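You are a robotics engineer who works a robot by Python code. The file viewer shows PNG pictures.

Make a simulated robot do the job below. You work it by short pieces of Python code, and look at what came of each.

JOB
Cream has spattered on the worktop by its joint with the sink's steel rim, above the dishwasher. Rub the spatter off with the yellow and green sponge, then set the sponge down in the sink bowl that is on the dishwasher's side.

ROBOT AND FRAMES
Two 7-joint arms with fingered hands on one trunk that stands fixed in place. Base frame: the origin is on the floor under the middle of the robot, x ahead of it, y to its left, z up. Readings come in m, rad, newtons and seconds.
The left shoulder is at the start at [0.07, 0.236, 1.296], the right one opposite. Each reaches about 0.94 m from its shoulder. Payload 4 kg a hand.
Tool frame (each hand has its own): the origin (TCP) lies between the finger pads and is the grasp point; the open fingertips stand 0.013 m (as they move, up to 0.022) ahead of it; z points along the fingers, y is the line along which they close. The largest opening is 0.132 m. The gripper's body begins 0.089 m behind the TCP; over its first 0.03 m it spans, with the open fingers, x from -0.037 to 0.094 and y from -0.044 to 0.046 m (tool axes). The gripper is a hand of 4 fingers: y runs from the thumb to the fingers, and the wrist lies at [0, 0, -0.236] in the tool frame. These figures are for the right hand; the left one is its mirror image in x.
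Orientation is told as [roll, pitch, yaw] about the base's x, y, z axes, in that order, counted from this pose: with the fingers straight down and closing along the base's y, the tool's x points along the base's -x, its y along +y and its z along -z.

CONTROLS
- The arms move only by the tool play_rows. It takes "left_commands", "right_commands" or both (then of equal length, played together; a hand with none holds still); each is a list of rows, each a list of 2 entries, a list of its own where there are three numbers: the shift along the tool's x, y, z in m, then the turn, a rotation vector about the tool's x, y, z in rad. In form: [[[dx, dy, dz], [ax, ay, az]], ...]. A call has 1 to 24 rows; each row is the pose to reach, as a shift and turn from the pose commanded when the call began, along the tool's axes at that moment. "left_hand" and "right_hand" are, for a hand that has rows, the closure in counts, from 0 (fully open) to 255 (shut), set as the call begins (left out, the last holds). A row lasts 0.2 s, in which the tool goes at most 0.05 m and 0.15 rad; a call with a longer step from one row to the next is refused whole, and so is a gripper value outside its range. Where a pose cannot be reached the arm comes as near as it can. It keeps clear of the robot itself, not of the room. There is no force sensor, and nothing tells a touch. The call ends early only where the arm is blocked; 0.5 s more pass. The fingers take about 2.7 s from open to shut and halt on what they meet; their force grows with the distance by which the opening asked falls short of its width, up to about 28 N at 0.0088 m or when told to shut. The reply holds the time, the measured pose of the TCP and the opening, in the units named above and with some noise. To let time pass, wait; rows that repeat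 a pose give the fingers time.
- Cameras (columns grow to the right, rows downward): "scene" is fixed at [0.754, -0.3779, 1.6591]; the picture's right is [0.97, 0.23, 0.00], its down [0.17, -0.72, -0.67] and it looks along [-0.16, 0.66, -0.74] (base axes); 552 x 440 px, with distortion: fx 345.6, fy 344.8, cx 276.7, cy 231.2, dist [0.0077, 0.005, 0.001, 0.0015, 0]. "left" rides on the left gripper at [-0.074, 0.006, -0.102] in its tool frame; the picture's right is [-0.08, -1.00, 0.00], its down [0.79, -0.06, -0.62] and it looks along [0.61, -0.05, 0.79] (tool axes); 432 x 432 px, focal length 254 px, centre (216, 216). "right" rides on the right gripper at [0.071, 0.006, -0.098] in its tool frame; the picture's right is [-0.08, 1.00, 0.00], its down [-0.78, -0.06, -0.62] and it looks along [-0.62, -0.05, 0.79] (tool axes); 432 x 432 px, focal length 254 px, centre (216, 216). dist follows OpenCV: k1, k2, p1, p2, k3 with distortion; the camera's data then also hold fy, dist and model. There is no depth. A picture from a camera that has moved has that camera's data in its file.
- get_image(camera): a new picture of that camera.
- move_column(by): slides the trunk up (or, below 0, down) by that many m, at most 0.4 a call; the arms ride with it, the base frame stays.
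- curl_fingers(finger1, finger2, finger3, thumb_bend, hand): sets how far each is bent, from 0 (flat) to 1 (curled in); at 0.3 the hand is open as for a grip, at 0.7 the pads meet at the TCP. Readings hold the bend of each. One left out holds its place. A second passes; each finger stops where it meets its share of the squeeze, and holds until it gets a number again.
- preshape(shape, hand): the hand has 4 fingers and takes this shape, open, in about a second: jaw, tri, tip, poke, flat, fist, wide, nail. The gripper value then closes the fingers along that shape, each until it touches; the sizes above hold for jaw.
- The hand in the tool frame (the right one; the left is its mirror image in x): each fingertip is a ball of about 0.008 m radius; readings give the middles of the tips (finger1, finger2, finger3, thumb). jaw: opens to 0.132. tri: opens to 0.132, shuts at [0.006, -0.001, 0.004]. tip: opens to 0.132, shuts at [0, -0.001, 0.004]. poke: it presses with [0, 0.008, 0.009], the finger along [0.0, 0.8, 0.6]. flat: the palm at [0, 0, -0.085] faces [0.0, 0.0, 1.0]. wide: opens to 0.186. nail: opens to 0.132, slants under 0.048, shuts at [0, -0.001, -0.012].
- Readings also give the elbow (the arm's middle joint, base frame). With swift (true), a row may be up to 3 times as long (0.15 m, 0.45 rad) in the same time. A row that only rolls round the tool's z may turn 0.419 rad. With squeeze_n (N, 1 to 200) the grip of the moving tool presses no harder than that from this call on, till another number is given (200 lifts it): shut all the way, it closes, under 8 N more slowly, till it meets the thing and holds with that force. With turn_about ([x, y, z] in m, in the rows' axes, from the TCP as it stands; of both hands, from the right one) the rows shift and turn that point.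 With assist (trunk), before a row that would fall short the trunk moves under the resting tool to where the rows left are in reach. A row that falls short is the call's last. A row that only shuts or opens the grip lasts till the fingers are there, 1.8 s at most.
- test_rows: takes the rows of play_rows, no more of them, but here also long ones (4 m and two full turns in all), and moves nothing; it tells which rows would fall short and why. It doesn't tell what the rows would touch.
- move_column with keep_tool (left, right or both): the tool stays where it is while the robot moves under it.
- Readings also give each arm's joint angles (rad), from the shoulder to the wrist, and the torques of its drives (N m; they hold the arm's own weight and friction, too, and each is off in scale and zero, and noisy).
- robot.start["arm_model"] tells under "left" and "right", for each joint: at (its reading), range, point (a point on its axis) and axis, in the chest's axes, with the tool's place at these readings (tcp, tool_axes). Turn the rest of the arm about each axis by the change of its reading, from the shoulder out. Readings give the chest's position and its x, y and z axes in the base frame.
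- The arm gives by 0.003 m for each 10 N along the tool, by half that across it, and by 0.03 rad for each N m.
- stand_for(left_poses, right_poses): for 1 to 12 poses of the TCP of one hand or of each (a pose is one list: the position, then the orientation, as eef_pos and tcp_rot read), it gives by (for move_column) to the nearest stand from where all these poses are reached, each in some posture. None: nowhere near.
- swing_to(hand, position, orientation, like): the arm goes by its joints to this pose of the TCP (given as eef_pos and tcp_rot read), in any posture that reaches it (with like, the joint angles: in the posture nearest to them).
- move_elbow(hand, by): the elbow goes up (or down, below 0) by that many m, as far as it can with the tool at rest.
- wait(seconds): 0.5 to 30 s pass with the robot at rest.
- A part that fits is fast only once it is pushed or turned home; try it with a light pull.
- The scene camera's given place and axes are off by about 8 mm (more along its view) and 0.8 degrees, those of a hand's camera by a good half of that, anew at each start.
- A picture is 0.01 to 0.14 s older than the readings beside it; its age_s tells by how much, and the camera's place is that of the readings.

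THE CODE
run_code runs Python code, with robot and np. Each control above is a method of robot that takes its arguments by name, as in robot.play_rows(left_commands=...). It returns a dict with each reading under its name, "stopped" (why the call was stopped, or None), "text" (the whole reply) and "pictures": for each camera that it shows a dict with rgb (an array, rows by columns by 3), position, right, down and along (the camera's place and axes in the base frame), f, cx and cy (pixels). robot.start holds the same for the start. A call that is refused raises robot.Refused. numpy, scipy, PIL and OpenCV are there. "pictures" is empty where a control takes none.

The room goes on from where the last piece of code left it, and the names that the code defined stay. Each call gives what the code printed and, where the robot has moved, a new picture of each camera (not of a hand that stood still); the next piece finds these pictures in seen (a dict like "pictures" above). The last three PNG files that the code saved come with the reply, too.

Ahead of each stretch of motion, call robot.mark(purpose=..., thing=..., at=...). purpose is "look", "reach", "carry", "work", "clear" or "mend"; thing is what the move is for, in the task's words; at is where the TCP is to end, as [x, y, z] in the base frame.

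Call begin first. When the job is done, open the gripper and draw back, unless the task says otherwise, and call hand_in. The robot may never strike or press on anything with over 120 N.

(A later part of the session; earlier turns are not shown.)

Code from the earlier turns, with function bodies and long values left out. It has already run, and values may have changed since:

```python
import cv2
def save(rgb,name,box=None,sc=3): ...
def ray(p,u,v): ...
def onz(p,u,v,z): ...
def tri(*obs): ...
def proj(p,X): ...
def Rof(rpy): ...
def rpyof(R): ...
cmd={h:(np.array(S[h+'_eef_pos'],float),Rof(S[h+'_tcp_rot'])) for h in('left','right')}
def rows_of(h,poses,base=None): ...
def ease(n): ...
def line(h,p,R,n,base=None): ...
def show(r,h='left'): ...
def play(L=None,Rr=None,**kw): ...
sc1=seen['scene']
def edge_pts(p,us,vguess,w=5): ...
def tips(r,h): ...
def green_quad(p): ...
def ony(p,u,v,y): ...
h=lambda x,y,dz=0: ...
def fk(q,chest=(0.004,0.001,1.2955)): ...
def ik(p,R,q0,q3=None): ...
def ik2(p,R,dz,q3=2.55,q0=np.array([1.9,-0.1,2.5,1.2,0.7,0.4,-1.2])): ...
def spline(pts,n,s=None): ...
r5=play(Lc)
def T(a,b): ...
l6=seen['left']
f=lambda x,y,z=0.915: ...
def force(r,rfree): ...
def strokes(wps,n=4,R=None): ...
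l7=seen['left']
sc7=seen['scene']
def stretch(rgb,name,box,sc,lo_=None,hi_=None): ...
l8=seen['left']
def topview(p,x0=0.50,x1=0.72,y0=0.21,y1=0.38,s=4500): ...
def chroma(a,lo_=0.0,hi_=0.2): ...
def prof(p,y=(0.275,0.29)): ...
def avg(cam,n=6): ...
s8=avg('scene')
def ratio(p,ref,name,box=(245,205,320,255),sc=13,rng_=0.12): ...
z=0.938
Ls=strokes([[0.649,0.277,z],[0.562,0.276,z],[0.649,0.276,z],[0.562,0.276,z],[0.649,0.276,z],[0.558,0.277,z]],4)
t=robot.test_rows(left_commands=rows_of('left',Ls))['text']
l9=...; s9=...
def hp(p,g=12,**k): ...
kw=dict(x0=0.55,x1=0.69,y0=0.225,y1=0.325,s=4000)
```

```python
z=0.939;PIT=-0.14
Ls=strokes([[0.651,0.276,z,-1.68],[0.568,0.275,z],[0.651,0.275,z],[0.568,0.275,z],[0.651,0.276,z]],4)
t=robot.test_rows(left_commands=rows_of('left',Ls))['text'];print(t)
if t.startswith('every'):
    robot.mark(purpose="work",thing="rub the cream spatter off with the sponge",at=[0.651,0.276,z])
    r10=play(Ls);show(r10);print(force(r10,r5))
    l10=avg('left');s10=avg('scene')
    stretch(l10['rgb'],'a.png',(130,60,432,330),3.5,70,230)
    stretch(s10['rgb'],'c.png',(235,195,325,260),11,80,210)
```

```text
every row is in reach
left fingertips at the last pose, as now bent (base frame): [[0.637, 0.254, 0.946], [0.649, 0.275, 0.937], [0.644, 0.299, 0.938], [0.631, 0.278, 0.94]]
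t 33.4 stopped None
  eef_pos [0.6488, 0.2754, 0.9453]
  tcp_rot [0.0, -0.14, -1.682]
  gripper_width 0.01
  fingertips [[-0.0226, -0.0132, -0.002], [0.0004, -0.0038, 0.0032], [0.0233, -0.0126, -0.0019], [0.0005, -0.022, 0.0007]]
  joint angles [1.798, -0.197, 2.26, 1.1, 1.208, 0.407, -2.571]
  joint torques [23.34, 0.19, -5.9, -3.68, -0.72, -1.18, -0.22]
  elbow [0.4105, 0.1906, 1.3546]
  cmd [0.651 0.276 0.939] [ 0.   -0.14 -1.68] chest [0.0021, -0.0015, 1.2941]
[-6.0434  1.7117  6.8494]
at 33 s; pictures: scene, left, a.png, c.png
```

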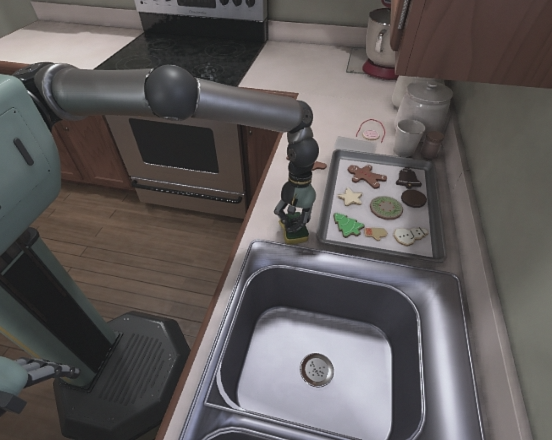

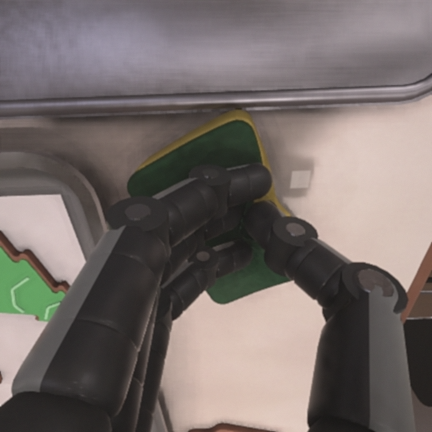

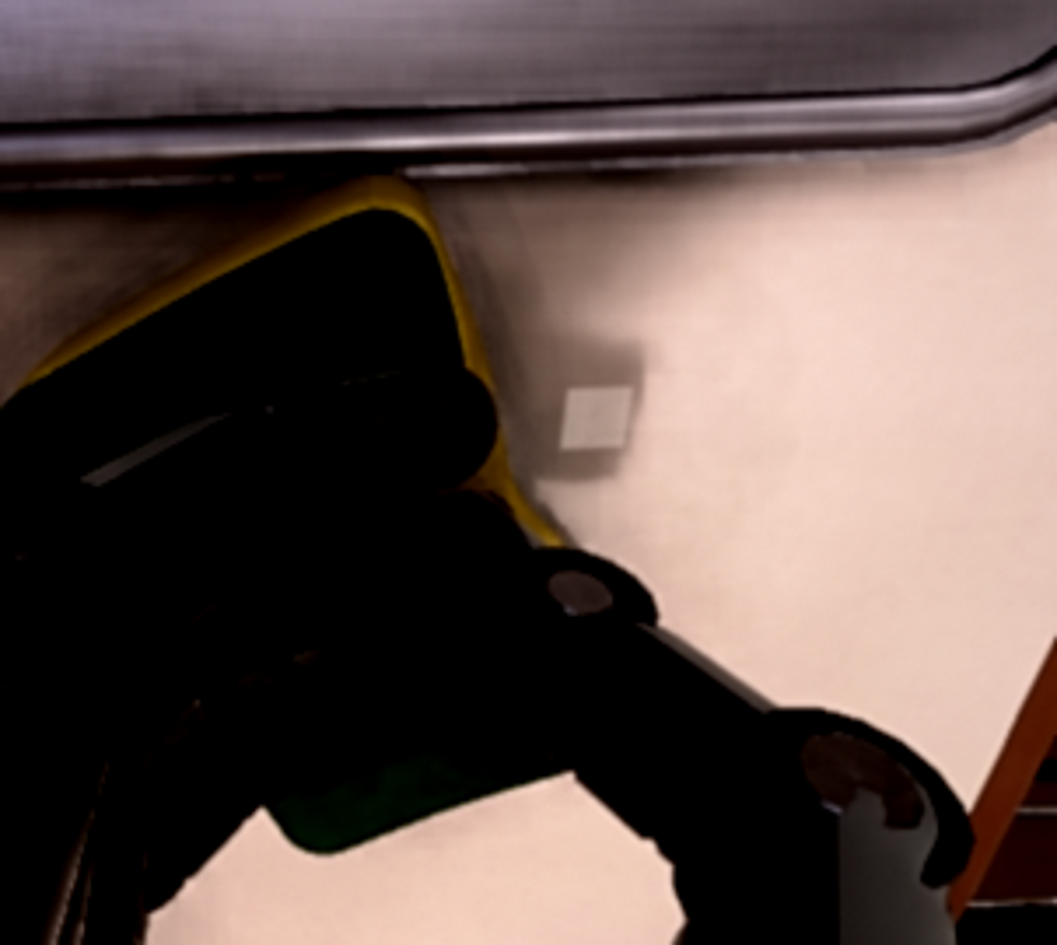

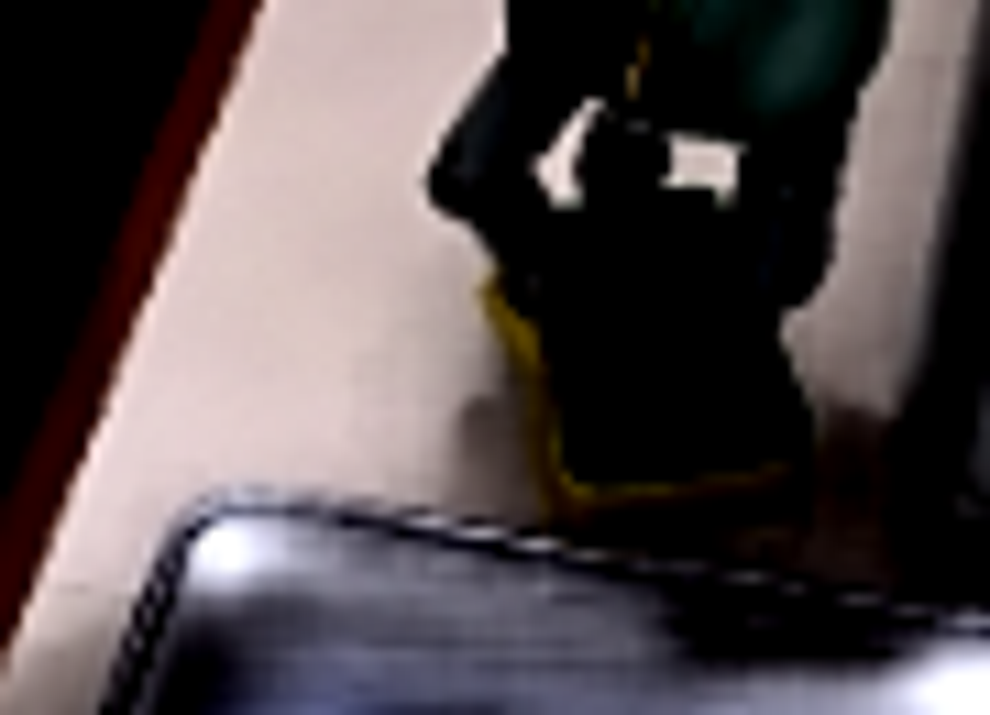

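```python
X=onz(l10,300,179,0.915);print(X,proj(s10,X),[onz(l10,*q,0.915)[:2] for q in[(292,171),(311,170),(308,188),(290,188)]])
save(l10['rgb'],'a.png',(250,110,390,250),7)
save(s10['rgb'],'b.png',(255,212,305,248),20)
kw=dict(x0=0.53,x1=0.67,y0=0.225,y1=0.325,s=4000)
save(np.vstack([np.hstack([hp(p,25,**kw),np.clip((topview(p,**kw).mean(2)-120)*2.7,0,255)]) for p in(l10,s10)]),'c.png',None,1)
```

```text
[0.5986 0.2755 0.915 ] [276.4035 233.1983] [array([0.604 , 0.2703]), array([0.5929, 0.2701]), array([0.593 , 0.2816]), array([0.604 , 0.2812])]
at 33 s; pictures: a.png, b.png, c.png
```

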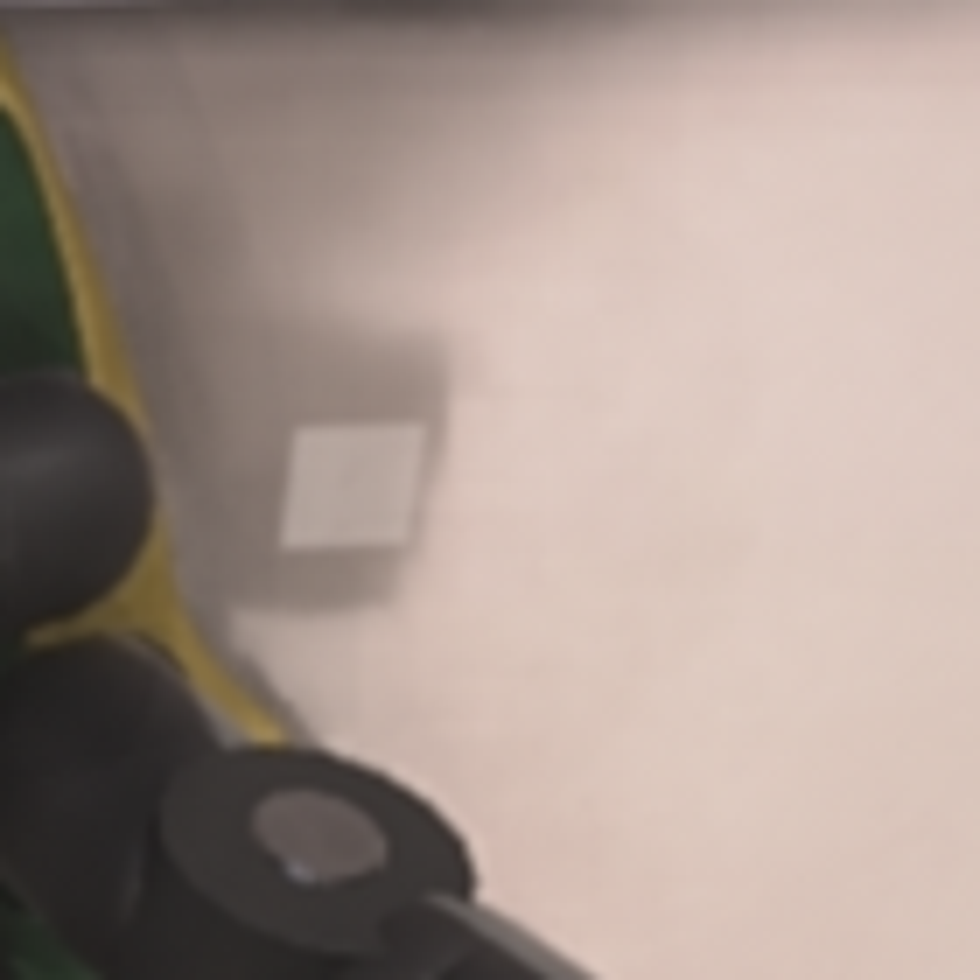

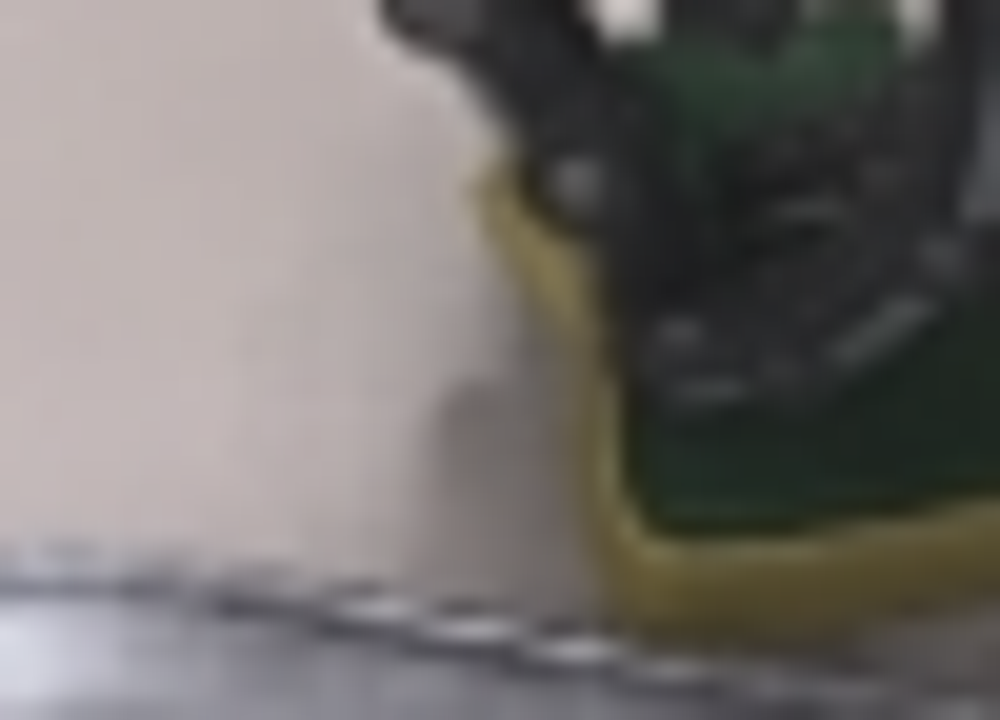

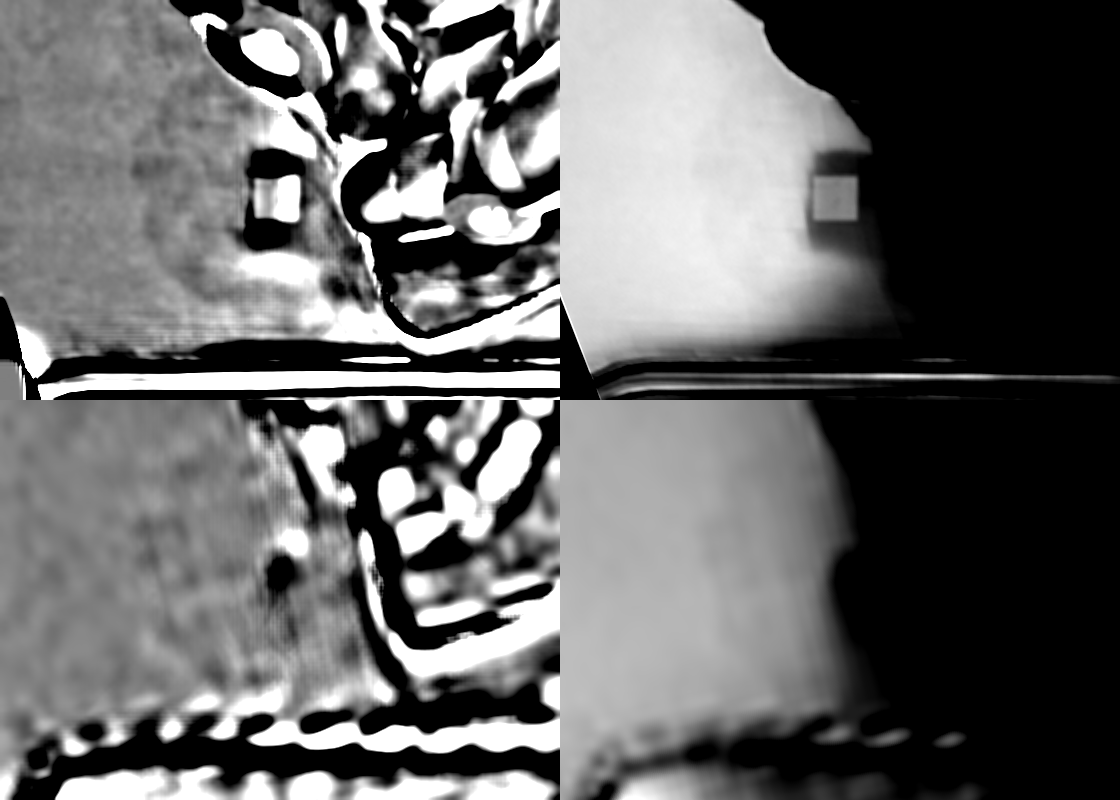

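```python
Ls=strokes([[0.564,0.276,z],[0.651,0.276,z],[0.564,0.276,z],[0.651,0.276,z],[0.562,0.277,z]],4)
t=robot.test_rows(left_commands=rows_of('left',Ls))['text'];print(t)
if t.startswith('every'):
    robot.mark(purpose="work",thing="rub the cream spatter off with the sponge",at=[0.562,0.277,z])
    r11=play(Ls);show(r11);print(force(r11,r5))
    l11=avg('left',8);s11=avg('scene',8)
    kw=dict(x0=0.55,x1=0.69,y0=0.225,y1=0.325,s=4000)
    save(np.vstack([np.hstack([hp(p,25,**kw),np.clip((topview(p,**kw).mean(2)-120)*2.7,0,255)]) for p in(l9,l11,s11)]),'c.png',None,1)
    a=prof(l11);print(np.round(a[20:46:2,0]/a[42,0],3))
```

```text
every row is in reach
left fingertips at the last pose, as now bent (base frame): [[0.547, 0.255, 0.946], [0.559, 0.276, 0.938], [0.552, 0.301, 0.94], [0.541, 0.279, 0.94]]
t 37.8 stopped None
  eef_pos [0.5652, 0.2755, 0.9443]
  tcp_rot [0.012, -0.135, -1.687]
  gripper_width 0.0095
  fingertips [[-0.0226, -0.0124, -0.0011], [-0.0003, -0.0033, 0.0039], [0.0233, -0.0101, -0.0002], [-0.0002, -0.0216, 0.0001]]
  joint angles [1.854, -0.4, 2.161, 1.58, 1.218, 0.199, -2.819]
  joint torques [17.32, 1.97, -6.68, -0.06, 0.98, 0.84, 0.02]
  elbow [0.3934, 0.1234, 1.3741]
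  cmd [0.562 0.277 0.939] [ 0.   -0.14 -1.68] chest [0.0048, -0.0017, 1.2985]
[ 4.8138 -2.2807 11.2082]
[0.951 0.966 0.977 0.984 0.99  0.99  0.991 0.997 1.006 1.005 1.004 1.
 0.998]
at 38 s; pictures: scene, left, c.png
```

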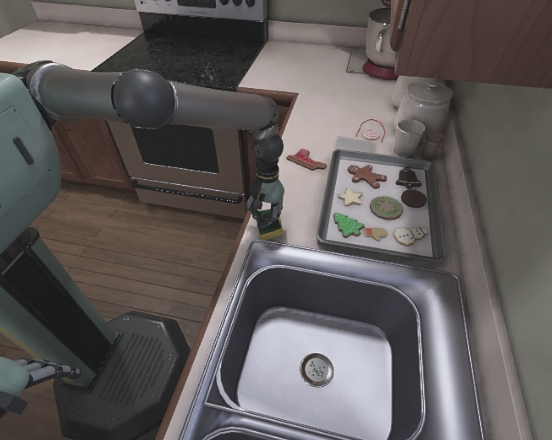

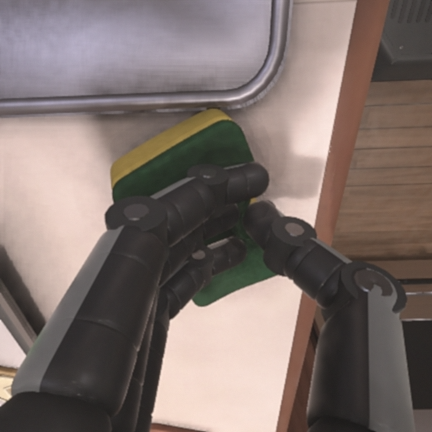

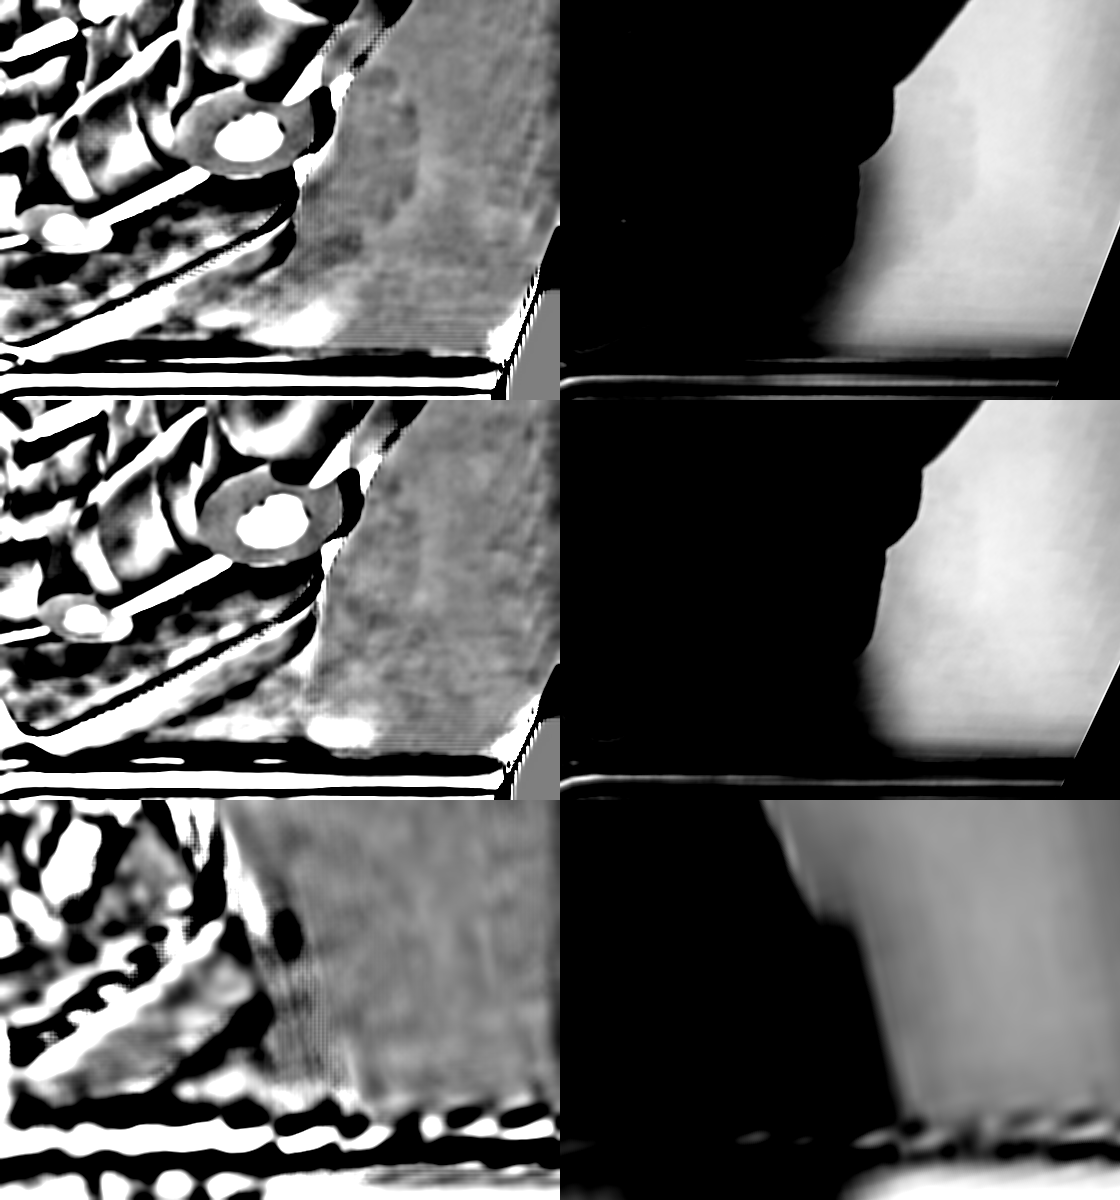

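```python
PIT=-0.19
Ls=strokes([[0.653,0.275,z,-1.68],[0.566,0.274,z],[0.653,0.274,z],[0.566,0.275,z],[0.653,0.276,z],[0.564,0.277,z]],4)
t=robot.test_rows(left_commands=rows_of('left',Ls))['text'];print(t)
if t.startswith('every'):
    robot.mark(purpose="work",thing="rub the cream spatter off with the sponge",at=[0.564,0.277,z])
    r12=play(Ls);show(r12);print(force(r12,r5))
    l12=avg('left',10);s12=avg('scene',10)
    save(np.vstack([np.hstack([hp(p,40,**kw),np.clip((topview(p,**kw).mean(2)-o)*g,0,255)]) for p,o,g in((l12,150,4),(l12,70,2.5),(s12,130,4))]),'c.png',None,1)
    for p in (l11,l12):
        a=prof(p,(0.277,0.302));print(np.round(a[20:46:2,0]/a[42,0],3))
```

```text
every row is in reach
left fingertips at the last pose, as now bent (base frame): [[0.55, 0.255, 0.947], [0.561, 0.276, 0.937], [0.557, 0.3, 0.937], [0.544, 0.278, 0.94]]
t 43.0 stopped None
  eef_pos [0.5675, 0.2772, 0.9448]
  tcp_rot [0.009, -0.181, -1.683]
  gripper_width 0.0094
  fingertips [[-0.0226, -0.0124, -0.0011], [-0.0003, -0.0033, 0.0039], [0.0233, -0.0101, -0.0002], [-0.0002, -0.0216, 0.0001]]
  joint angles [1.841, -0.358, 2.155, 1.539, 1.267, 0.201, -2.812]
  joint torques [17.77, 1.18, -6.75, 0.28, 1.07, 0.82, -0.08]
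  elbow [0.3972, 0.1396, 1.3692]
  cmd [0.564 0.277 0.939] [ 0.   -0.19 -1.68] chest [0.0048, -0.0015, 1.2981]
[ 5.977  -1.1313  9.5269]
[0.914 0.967 0.976 0.98  0.986 0.987 0.989 0.995 1.004 1.004 1.003 1.
 0.998]
[0.764 0.953 0.963 0.974 0.98  0.985 0.987 0.993 1.002 1.003 1.003 1.
 0.998]
at 43 s; pictures: scene, c.png
```

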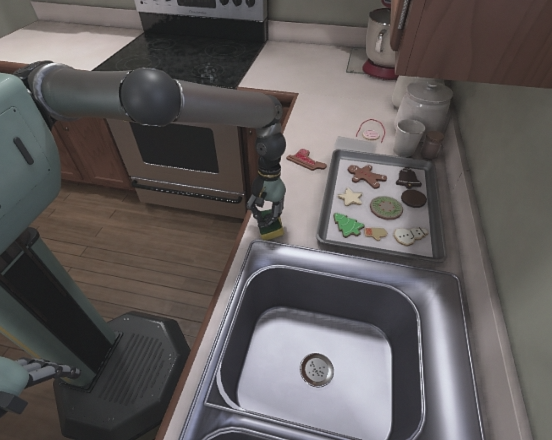

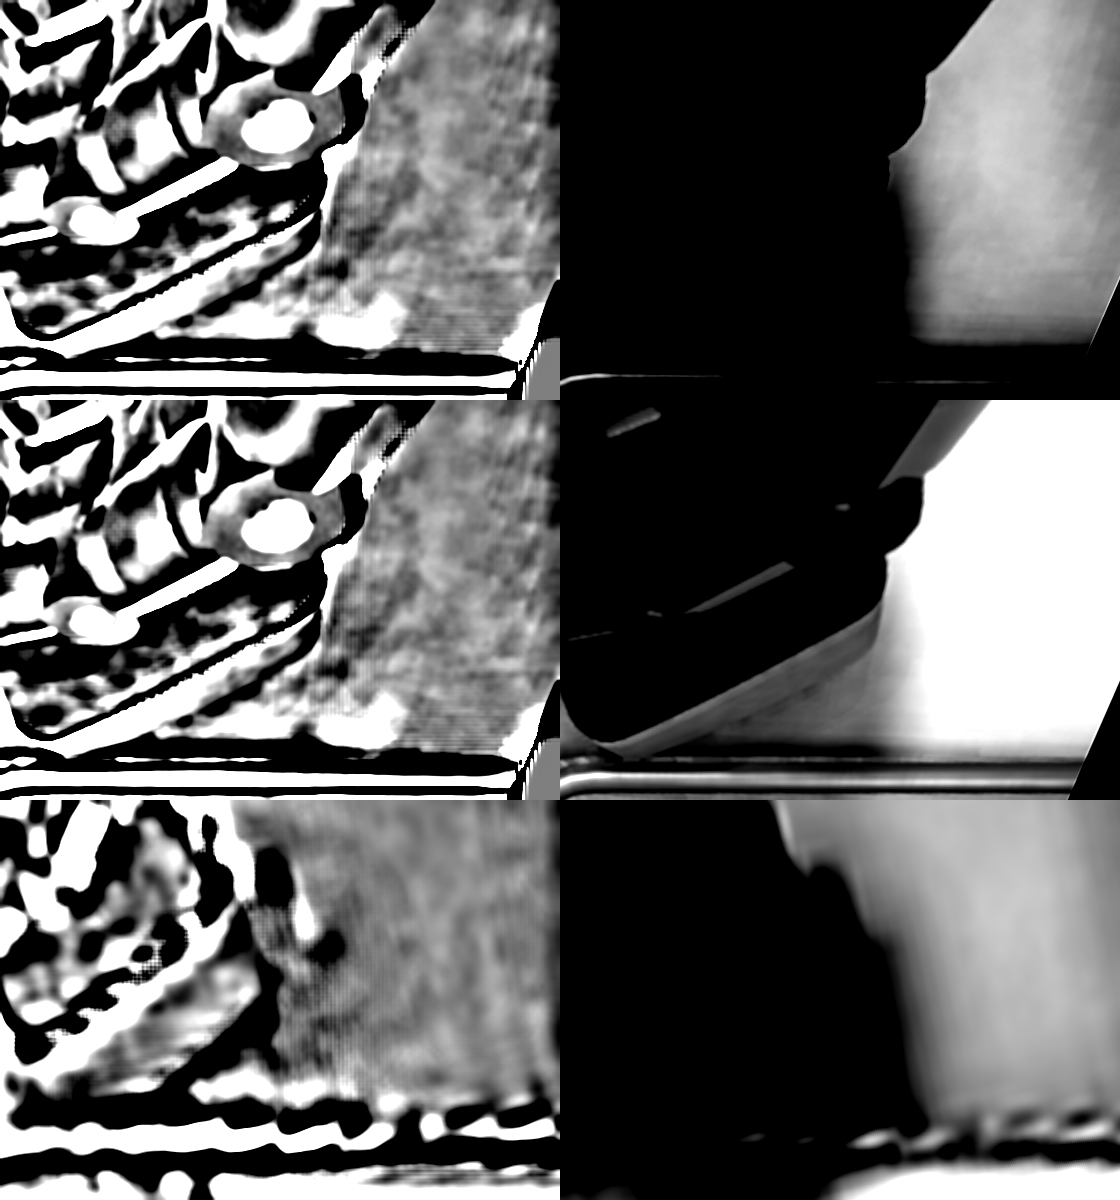

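```python
for p in(sc7,s8,s9,s11,s12):
    a=np.asarray(p['rgb'],float);print(np.round(a[228:235,290:304,0].mean(0)/a[228:235,300:304,0].mean(),3))
k2=dict(x0=0.625,x1=0.685,y0=0.24,y1=0.33,s=5000)
def flat(p,g=45):
    a=np.log(topview(p,**k2).mean(2).clip(1));H,W=a.shape;Y,X=np.mgrid[:H,:W];X=X/W;Y=Y/H
    A=np.stack([X**i*Y**j for i in range(4) for j in range(4-i)],-1).reshape(-1,10);b=a.ravel();m=b>np.log(150)
    for _ in range(4):
        c=np.linalg.lstsq(A[m],b[m],rcond=None)[0];r=b-A@c;m=(np.abs(r)<0.03)&(b>np.log(140))
    return np.clip(cv2.GaussianBlur(r.reshape(H,W),(0,0),1.5)*g*127+127,0,255)
save(np.vstack([np.hstack([flat(p) for p in(l8,l9,l11,l12)]),np.hstack([flat(p) for p in(s8,s9,s11,s12)])]),'a.png',None,1)
```

```text
[0.907 0.915 0.924 0.933 0.933 0.938 0.973 1.005 1.005 1.005 1.002 1.002
 1.004 0.992]
[0.88  0.899 0.916 0.93  0.939 0.946 0.975 1.    1.001 1.002 1.002 1.002
 1.003 0.994]
[0.892 0.909 0.924 0.942 0.953 0.96  0.984 1.003 1.005 1.004 1.003 1.003
 1.002 0.992]
[0.929 0.94  0.952 0.973 0.984 0.989 0.997 1.006 1.008 1.006 1.003 1.002
 1.002 0.993]
[0.87  0.9   0.926 0.952 0.969 0.976 0.988 0.999 1.002 1.003 1.002 1.002
 1.002 0.994]
at 43 s; pictures: a.png
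```

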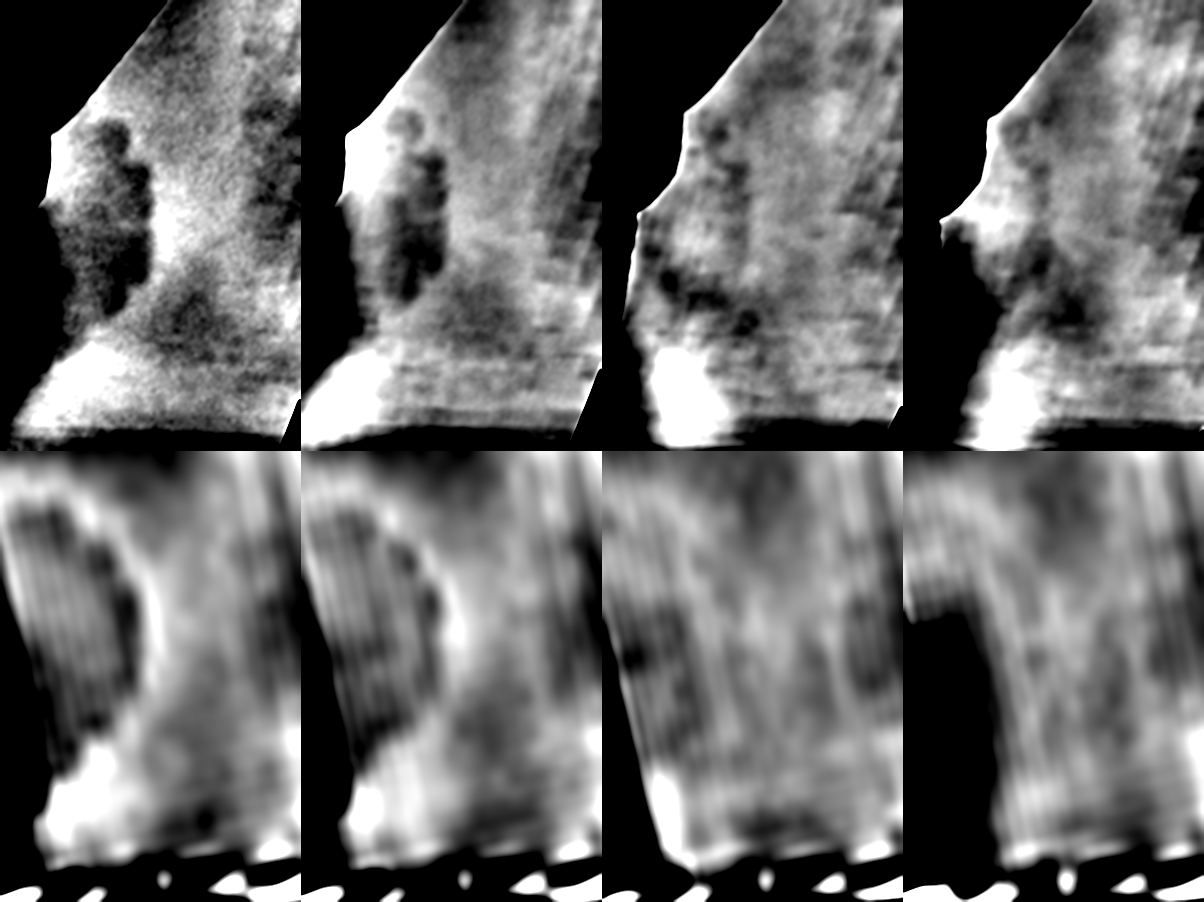

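```python
print([onz(l10,*q,0.945)[:2] for q in[(127,186),(243,112)]],[onz(l10,*q,0.938)[:2] for q in[(85,175),(100,205),(108,240)]])
Ls=strokes([[0.654,0.277,z]],4)
keep=cmd['left'];cmd['left']=Ls[-1]
Ls+=strokes([[0.655,0.312,z],[0.655,0.276,z],[0.655,0.312,z],[0.655,0.276,z],[0.655,0.312,z],[0.654,0.277,z]],3)
cmd['left']=keep
t=robot.test_rows(left_commands=rows_of('left',Ls))['text'];print(t)
```

```text
[array([0.6914, 0.2633]), array([0.6366, 0.2324])] [array([0.7135, 0.2596]), array([0.7105, 0.2764]), array([0.7119, 0.2989])]
every row is in reach
left fingertips at the last pose, as now bent (base frame): [[0.64, 0.255, 0.947], [0.651, 0.276, 0.938], [0.647, 0.3, 0.937], [0.634, 0.278, 0.94]]
at 43 s; pictures: scene
```

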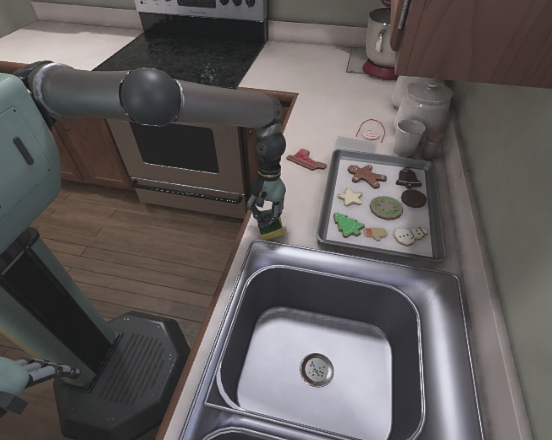

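```python
robot.mark(purpose="work",thing="rub the cream spatter off with the sponge",at=[0.654,0.277,z])
r13=play(Ls);show(r13);print(force(r13,r5))
l13=avg('left',10);s13=avg('scene',10)
k2=dict(x0=0.535,x1=0.61,y0=0.238,y1=0.328,s=5000)
save(np.vstack([np.hstack([flat(p) for p in(l10,l13)]),np.hstack([flat(p) for p in(s10,s13)])]),'a.png',None,1.2)
```

```text
t 47.9 stopped None
  eef_pos [0.6547, 0.2802, 0.9463]
  tcp_rot [-0.001, -0.182, -1.68]
  gripper_width 0.0099
  fingertips [[-0.0226, -0.0124, -0.0011], [0.0003, -0.0028, 0.003], [0.0226, -0.012, -0.0008], [0.0002, -0.0227, 0.0004]]
  joint angles [1.772, -0.145, 2.258, 1.023, 1.253, 0.4, -2.539]
  joint torques [22.03, -1.67, -3.02, -2.83, 1.37, -0.88, -0.06]
  elbow [0.4146, 0.2109, 1.3485]
  cmd [0.654 0.277 0.939] [ 0.   -0.19 -1.68] chest [0.0037, -0.0025, 1.2982]
[-0.6851  6.7161  6.0154]
at 48 s; pictures: scene, left, a.png
```

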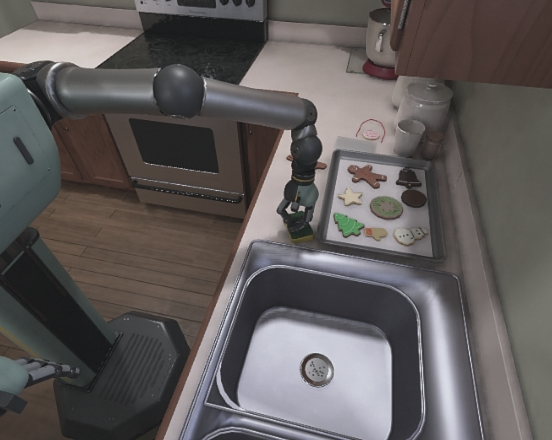

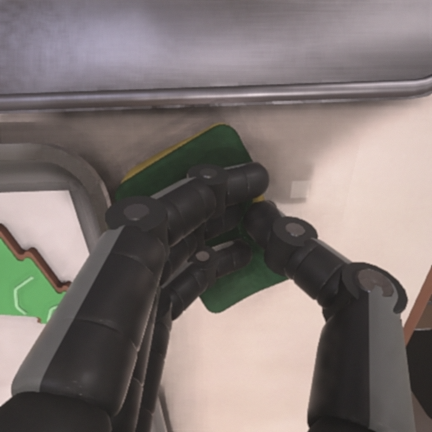

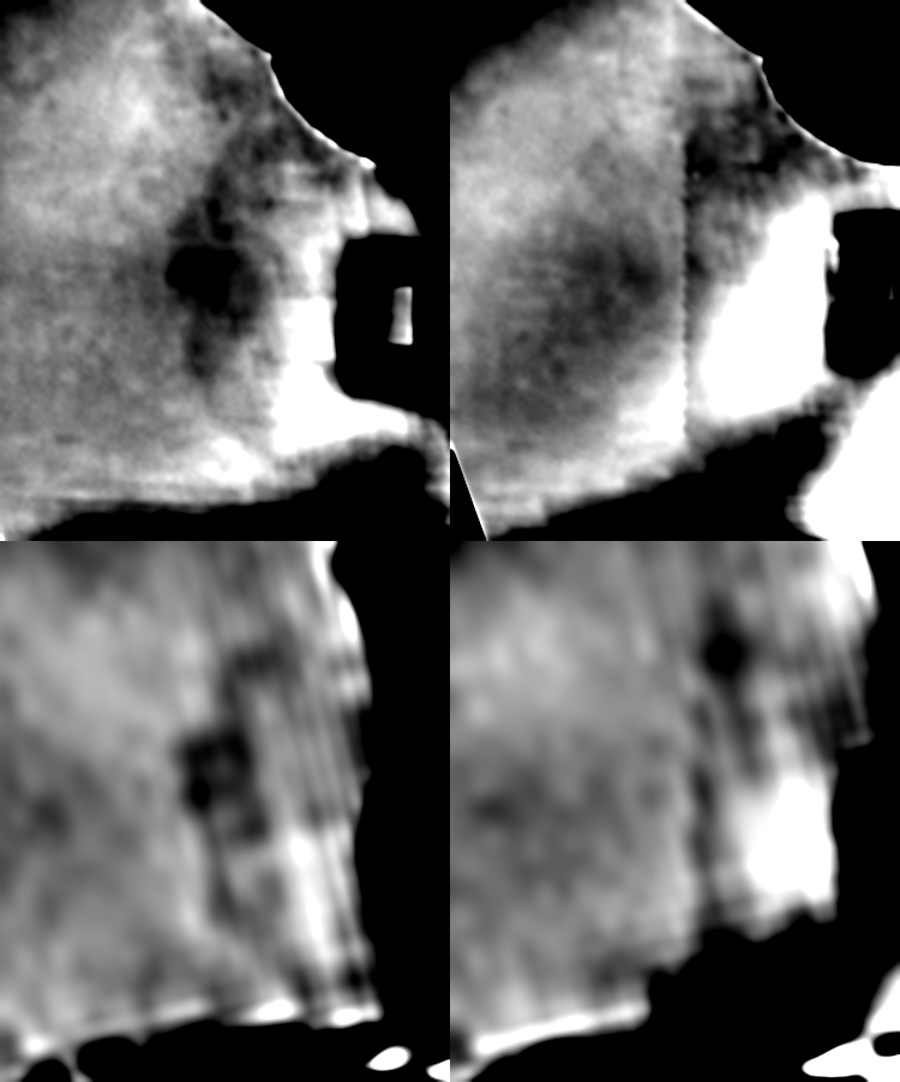

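```python
print([onz(l13,*q,0.915)[:2] for q in[(291,181),(308,181),(306,198),(290,198)]],l13['position'],l10['position'])
kw=dict(x0=0.54,x1=0.64,y0=0.225,y1=0.325,s=5000)
save(np.vstack([np.hstack([np.clip((topview(p,**kw)-70)*1.7,0,255) for p in ps]) for ps in((l10,l13),(s10,s13))]),'a.png',None,1)
```

```text
[array([0.6099, 0.2775]), array([0.5997, 0.2778]), array([0.5994, 0.2889]), array([0.6094, 0.2886])] [0.655  0.2239 1.0589] [0.6485 0.2165 1.0575]
at 48 s; pictures: a.png
```

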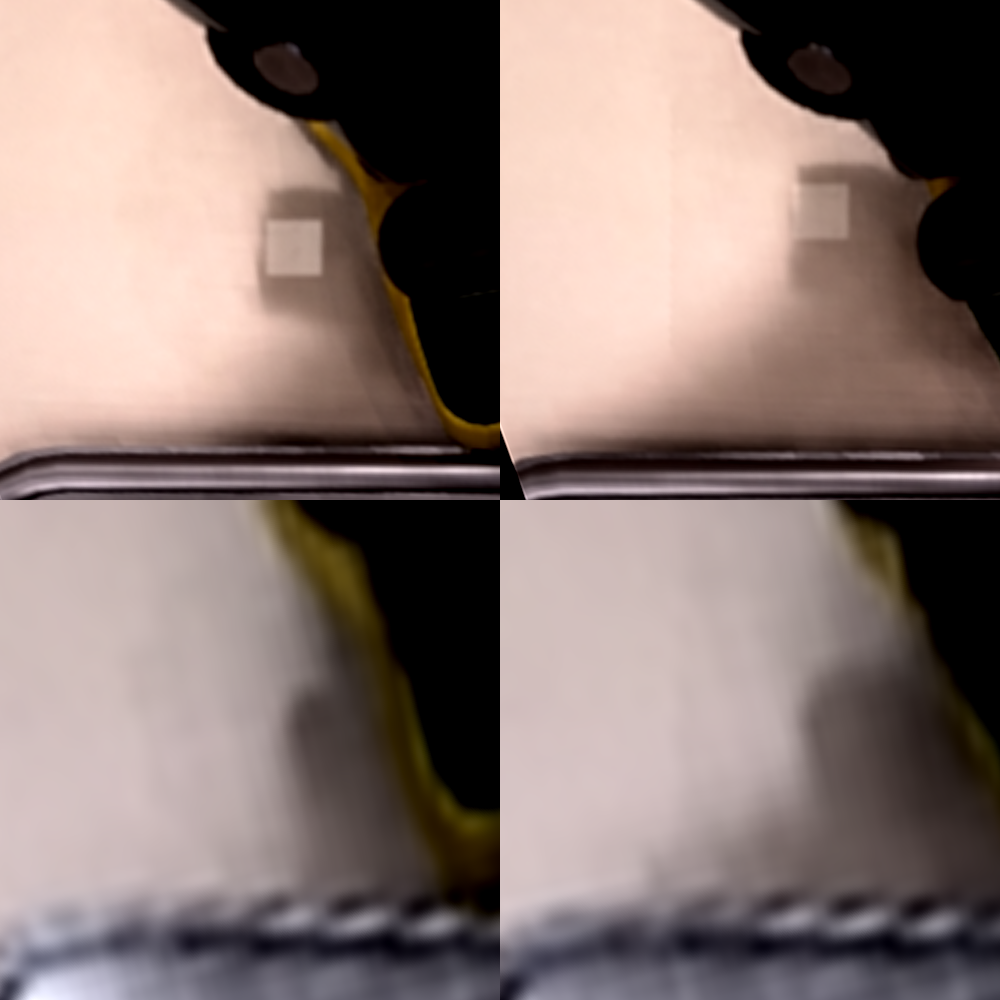

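```python
Ls=strokes([[0.564,0.277,z]],5)
robot.mark(purpose="work",thing="rub the cream spatter off with the sponge",at=[0.564,0.277,z])
r14=play(Ls);show(r14)
l14=avg('left',12);s14=avg('scene',12)
k2=dict(x0=0.625,x1=0.685,y0=0.24,y1=0.33,s=5000)
save(np.vstack([np.hstack([flat(p) for p in(l9,l11,l12,l14)]),np.hstack([flat(p) for p in(s9,s11,s12,s14)])]),'a.png',None,1)
for p in (l11,l12,l14):
    a=prof(p,(0.277,0.302));print(np.round(a[20:46:2,0]/a[42,0],3))
stretch(l14['rgb'],'b.png',(0,70,230,300),4.5,70,235)
```

```text
t 49.3 stopped None
  eef_pos [0.5665, 0.2777, 0.9455]
  tcp_rot [0.009, -0.183, -1.683]
  gripper_width 0.009
  fingertips [[-0.0226, -0.0124, -0.0011], [-0.0004, -0.0027, 0.0046], [0.0235, -0.0106, 0.0005], [-0.0011, -0.0207, 0.0009]]
  joint angles [1.84, -0.361, 2.154, 1.543, 1.267, 0.195, -2.815]
  joint torques [17.43, 1.5, -6.65, -0.39, 1.07, 0.79, 0.01]
  elbow [0.3965, 0.1368, 1.3704]
  cmd [0.564 0.277 0.939] [ 0.   -0.19 -1.68] chest [0.0047, -0.0018, 1.2986]
[0.914 0.967 0.976 0.98  0.986 0.987 0.989 0.995 1.004 1.004 1.003 1.
 0.998]
[0.764 0.953 0.963 0.974 0.98  0.985 0.987 0.993 1.002 1.003 1.003 1.
 0.998]
[0.939 0.962 0.972 0.978 0.985 0.988 0.99  0.999 1.005 1.005 1.004 1.
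 0.999]
at 49 s; pictures: scene, left, a.png, b.png
```

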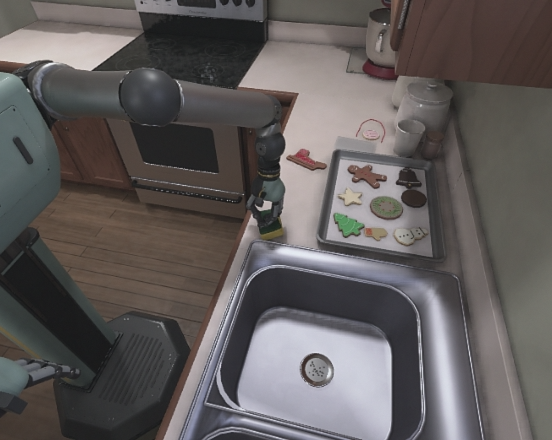

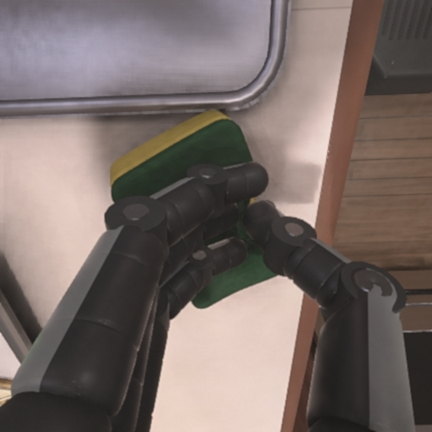

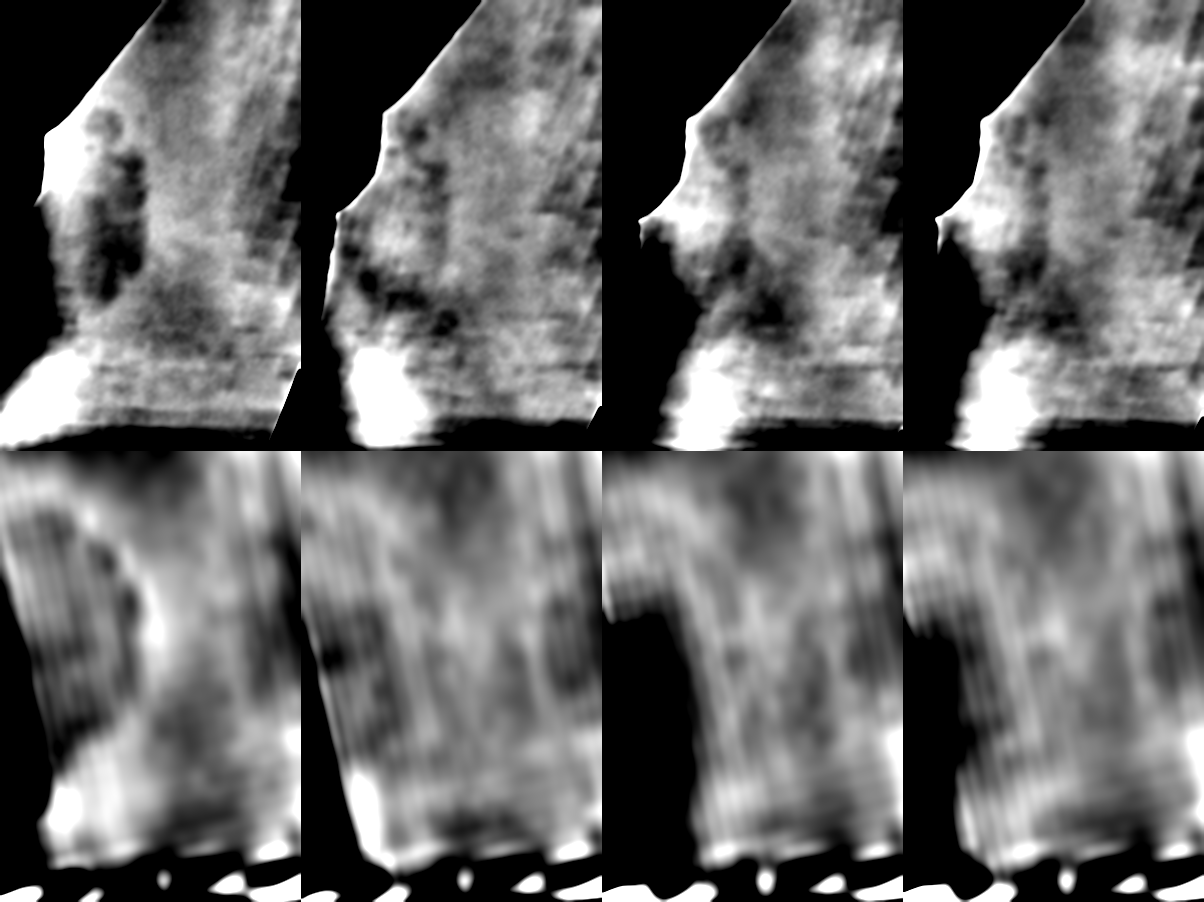

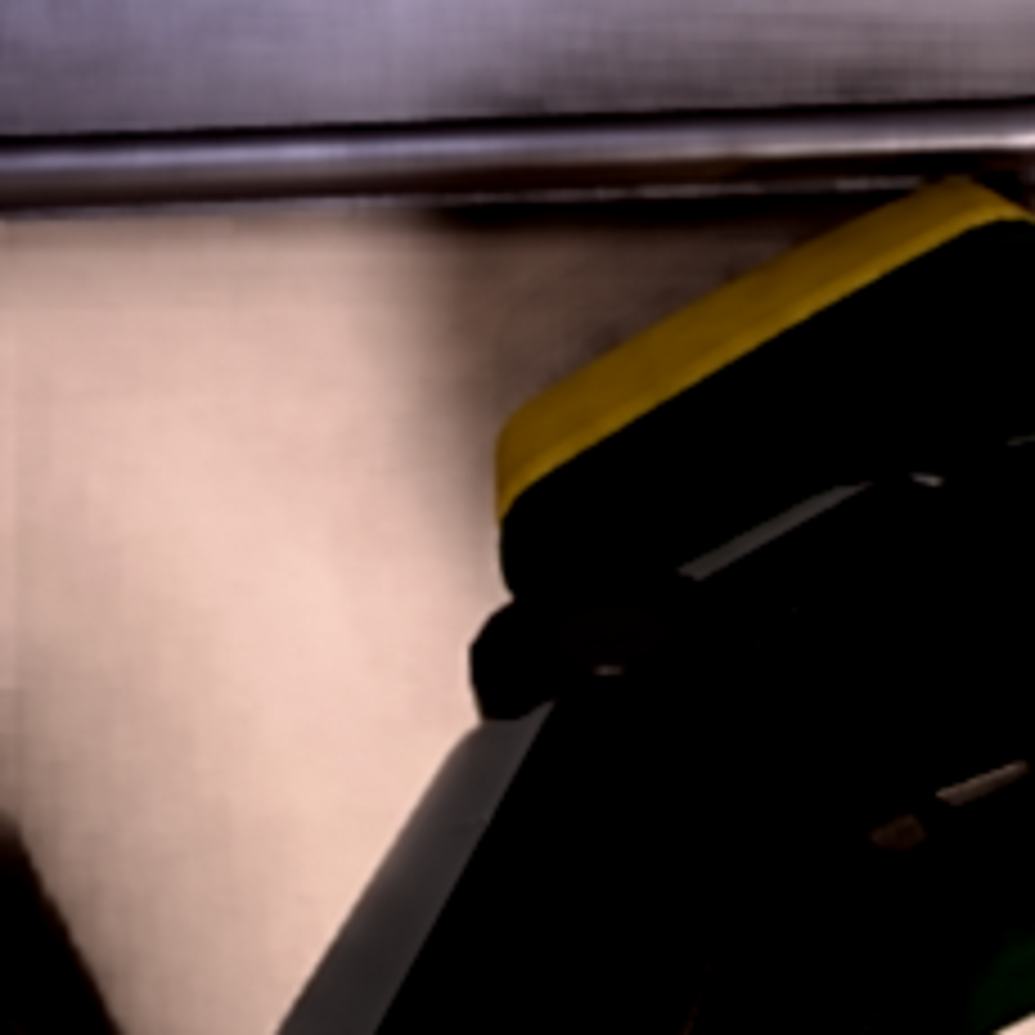

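```python
def carry(end,pit,yaw,n=12,top=1.012):
    P=spline([cmd['left'][0],[0.572,0.279,0.972],[0.60,0.255,1.003],[0.66,0.16,top],[end[0]+0.002,end[1]+0.03,top-0.004],end],n)
    r0_=rpyof(cmd['left'][1])
    return [(p,Rof([0,r0_[1]+(pit-r0_[1])*s,r0_[2]+(yaw-r0_[2])*s])) for p,s in zip(P,ease(n))]
for end,fin,pit,yaw in(([0.70,0.05,0.98],[0.675,0.035,0.785],-0.25,-1.6),([0.705,0.04,0.98],[0.68,0.03,0.785],-0.25,-1.5),([0.71,0.045,0.98],[0.69,0.035,0.785],-0.22,-1.4),([0.70,0.04,0.98],[0.68,0.03,0.785],-0.22,-1.6)):
    Lc=carry(end,pit,yaw)
    D=line('left',fin,Lc[-1][1],7,base=Lc[-1])
    print(end,fin,pit,yaw,robot.test_rows(left_commands=rows_of('left',Lc+D))['text'].split('\n')[0])
    print('   ',ik2(np.array(end),Lc[-1][1],0)[0].round(2),ik2(np.array(fin),Lc[-1][1],0)[0].round(2))
```

```text
[0.7, 0.05, 0.98] [0.675, 0.035, 0.785] -0.25 -1.6 left hand would fall short: row 19 (row 19: joint 3 at its end (1 is at the shoulder); short by 0.011 m and 0.0 rad; another posture of the arm reaches the last pose; with assist the robot looks for a place from which the rows are in reach)
    [ 1.72 -0.25  2.55  0.56  1.23  0.62 -1.96] [ 1.29 -0.2   2.57  0.27  0.94  0.6  -2.07]
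[0.705, 0.04, 0.98] [0.68, 0.03, 0.785] -0.25 -1.5 every row is in reach
    [ 1.73 -0.28  2.55  0.58  1.2   0.61 -1.87] [ 1.29 -0.21  2.57  0.27  0.91  0.6  -1.98]
[0.71, 0.045, 0.98] [0.69, 0.035, 0.785] -0.22 -1.4 left hand would fall short: row 19 (row 19: joint 3 at its end (1 is at the shoulder); short by 0.012 m and 0.0 rad; another posture of the arm reaches the last pose; with assist the robot looks for a place from which the rows are in reach)
    [ 1.74 -0.3   2.55  0.62  1.15  0.62 -1.8 ] [ 1.29 -0.22  2.57  0.26  0.87  0.62 -1.9 ]
[0.7, 0.04, 0.98] [0.68, 0.03, 0.785] -0.22 -1.6 left hand would fall short: row 18, 19 (row 18: joint 3 at its end (1 is at the shoulder); short by 0.032 m and 0.0 rad; another posture of the arm reaches the last pose; with assist the robot looks for a place from which the rows are in reach)
    [ 1.7  -0.26  2.55  0.5   1.24  0.66 -1.9 ] [ 1.29 -0.22  2.57  0.27  0.9   0.63 -2.07]
at 49 s; pictures: scene
```

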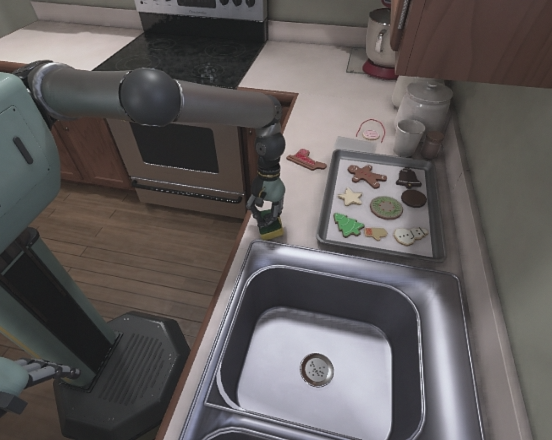

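```python
for end,fin,pit,yaw in(([0.705,0.045,0.98],[0.67,0.035,0.772],-0.25,-1.45),([0.705,0.045,0.98],[0.665,0.035,0.772],-0.25,-1.5),([0.705,0.045,0.98],[0.675,0.04,0.772],-0.25,-1.35),([0.71,0.05,0.98],[0.68,0.04,0.772],-0.27,-1.3)):
    Lc=carry(end,pit,yaw)
    D=line('left',fin,Lc[-1][1],7,base=Lc[-1])
    print(end,fin,pit,yaw,robot.test_rows(left_commands=rows_of('left',Lc+D))['text'].split('\n')[0])
    print('   ',ik2(np.array(end),Lc[-1][1],0)[0].round(2),ik2(np.array(fin),Lc[-1][1],0)[0].round(2))
print(np.array([p for p,R in Lc]))
```

```text
[0.705, 0.045, 0.98] [0.67, 0.035, 0.772] -0.25 -1.45 every row is in reach
    [ 1.76 -0.3   2.55  0.67  1.16  0.58 -1.88] [ 1.35 -0.27  2.55  0.48  0.86  0.49 -2.02]
[0.705, 0.045, 0.98] [0.665, 0.035, 0.772] -0.25 -1.5 every row is in reach
    [ 1.74 -0.28  2.55  0.6   1.19  0.6  -1.89] [ 1.36 -0.28  2.55  0.5   0.87  0.49 -2.07]
[0.705, 0.045, 0.98] [0.675, 0.04, 0.772] -0.25 -1.35 every row is in reach
    [ 1.8  -0.34  2.55  0.77  1.11  0.54 -1.84] [ 1.38 -0.29  2.55  0.53  0.83  0.46 -1.96]
[0.71, 0.05, 0.98] [0.68, 0.04, 0.772] -0.27 -1.3 every row is in reach
    [ 1.8  -0.33  2.55  0.78  1.1   0.51 -1.82] [ 1.37 -0.28  2.55  0.53  0.83  0.44 -1.91]
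[[0.5648 0.2779 0.9457]
 [0.5691 0.279  0.964 ]
 [0.5828 0.2723 0.9891]
 [0.6055 0.2486 1.0045]
 [0.6252 0.2194 1.0089]
 [0.6445 0.1859 1.0114]
 [0.6644 0.1535 1.012 ]
 [0.6902 0.122  1.0112]
 [0.7099 0.0912 1.0092]
 [0.7119 0.0675 1.001 ]
 [0.7108 0.0543 0.9855]
 [0.71   0.05   0.98  ]]
at 49 s; pictures: scene
```

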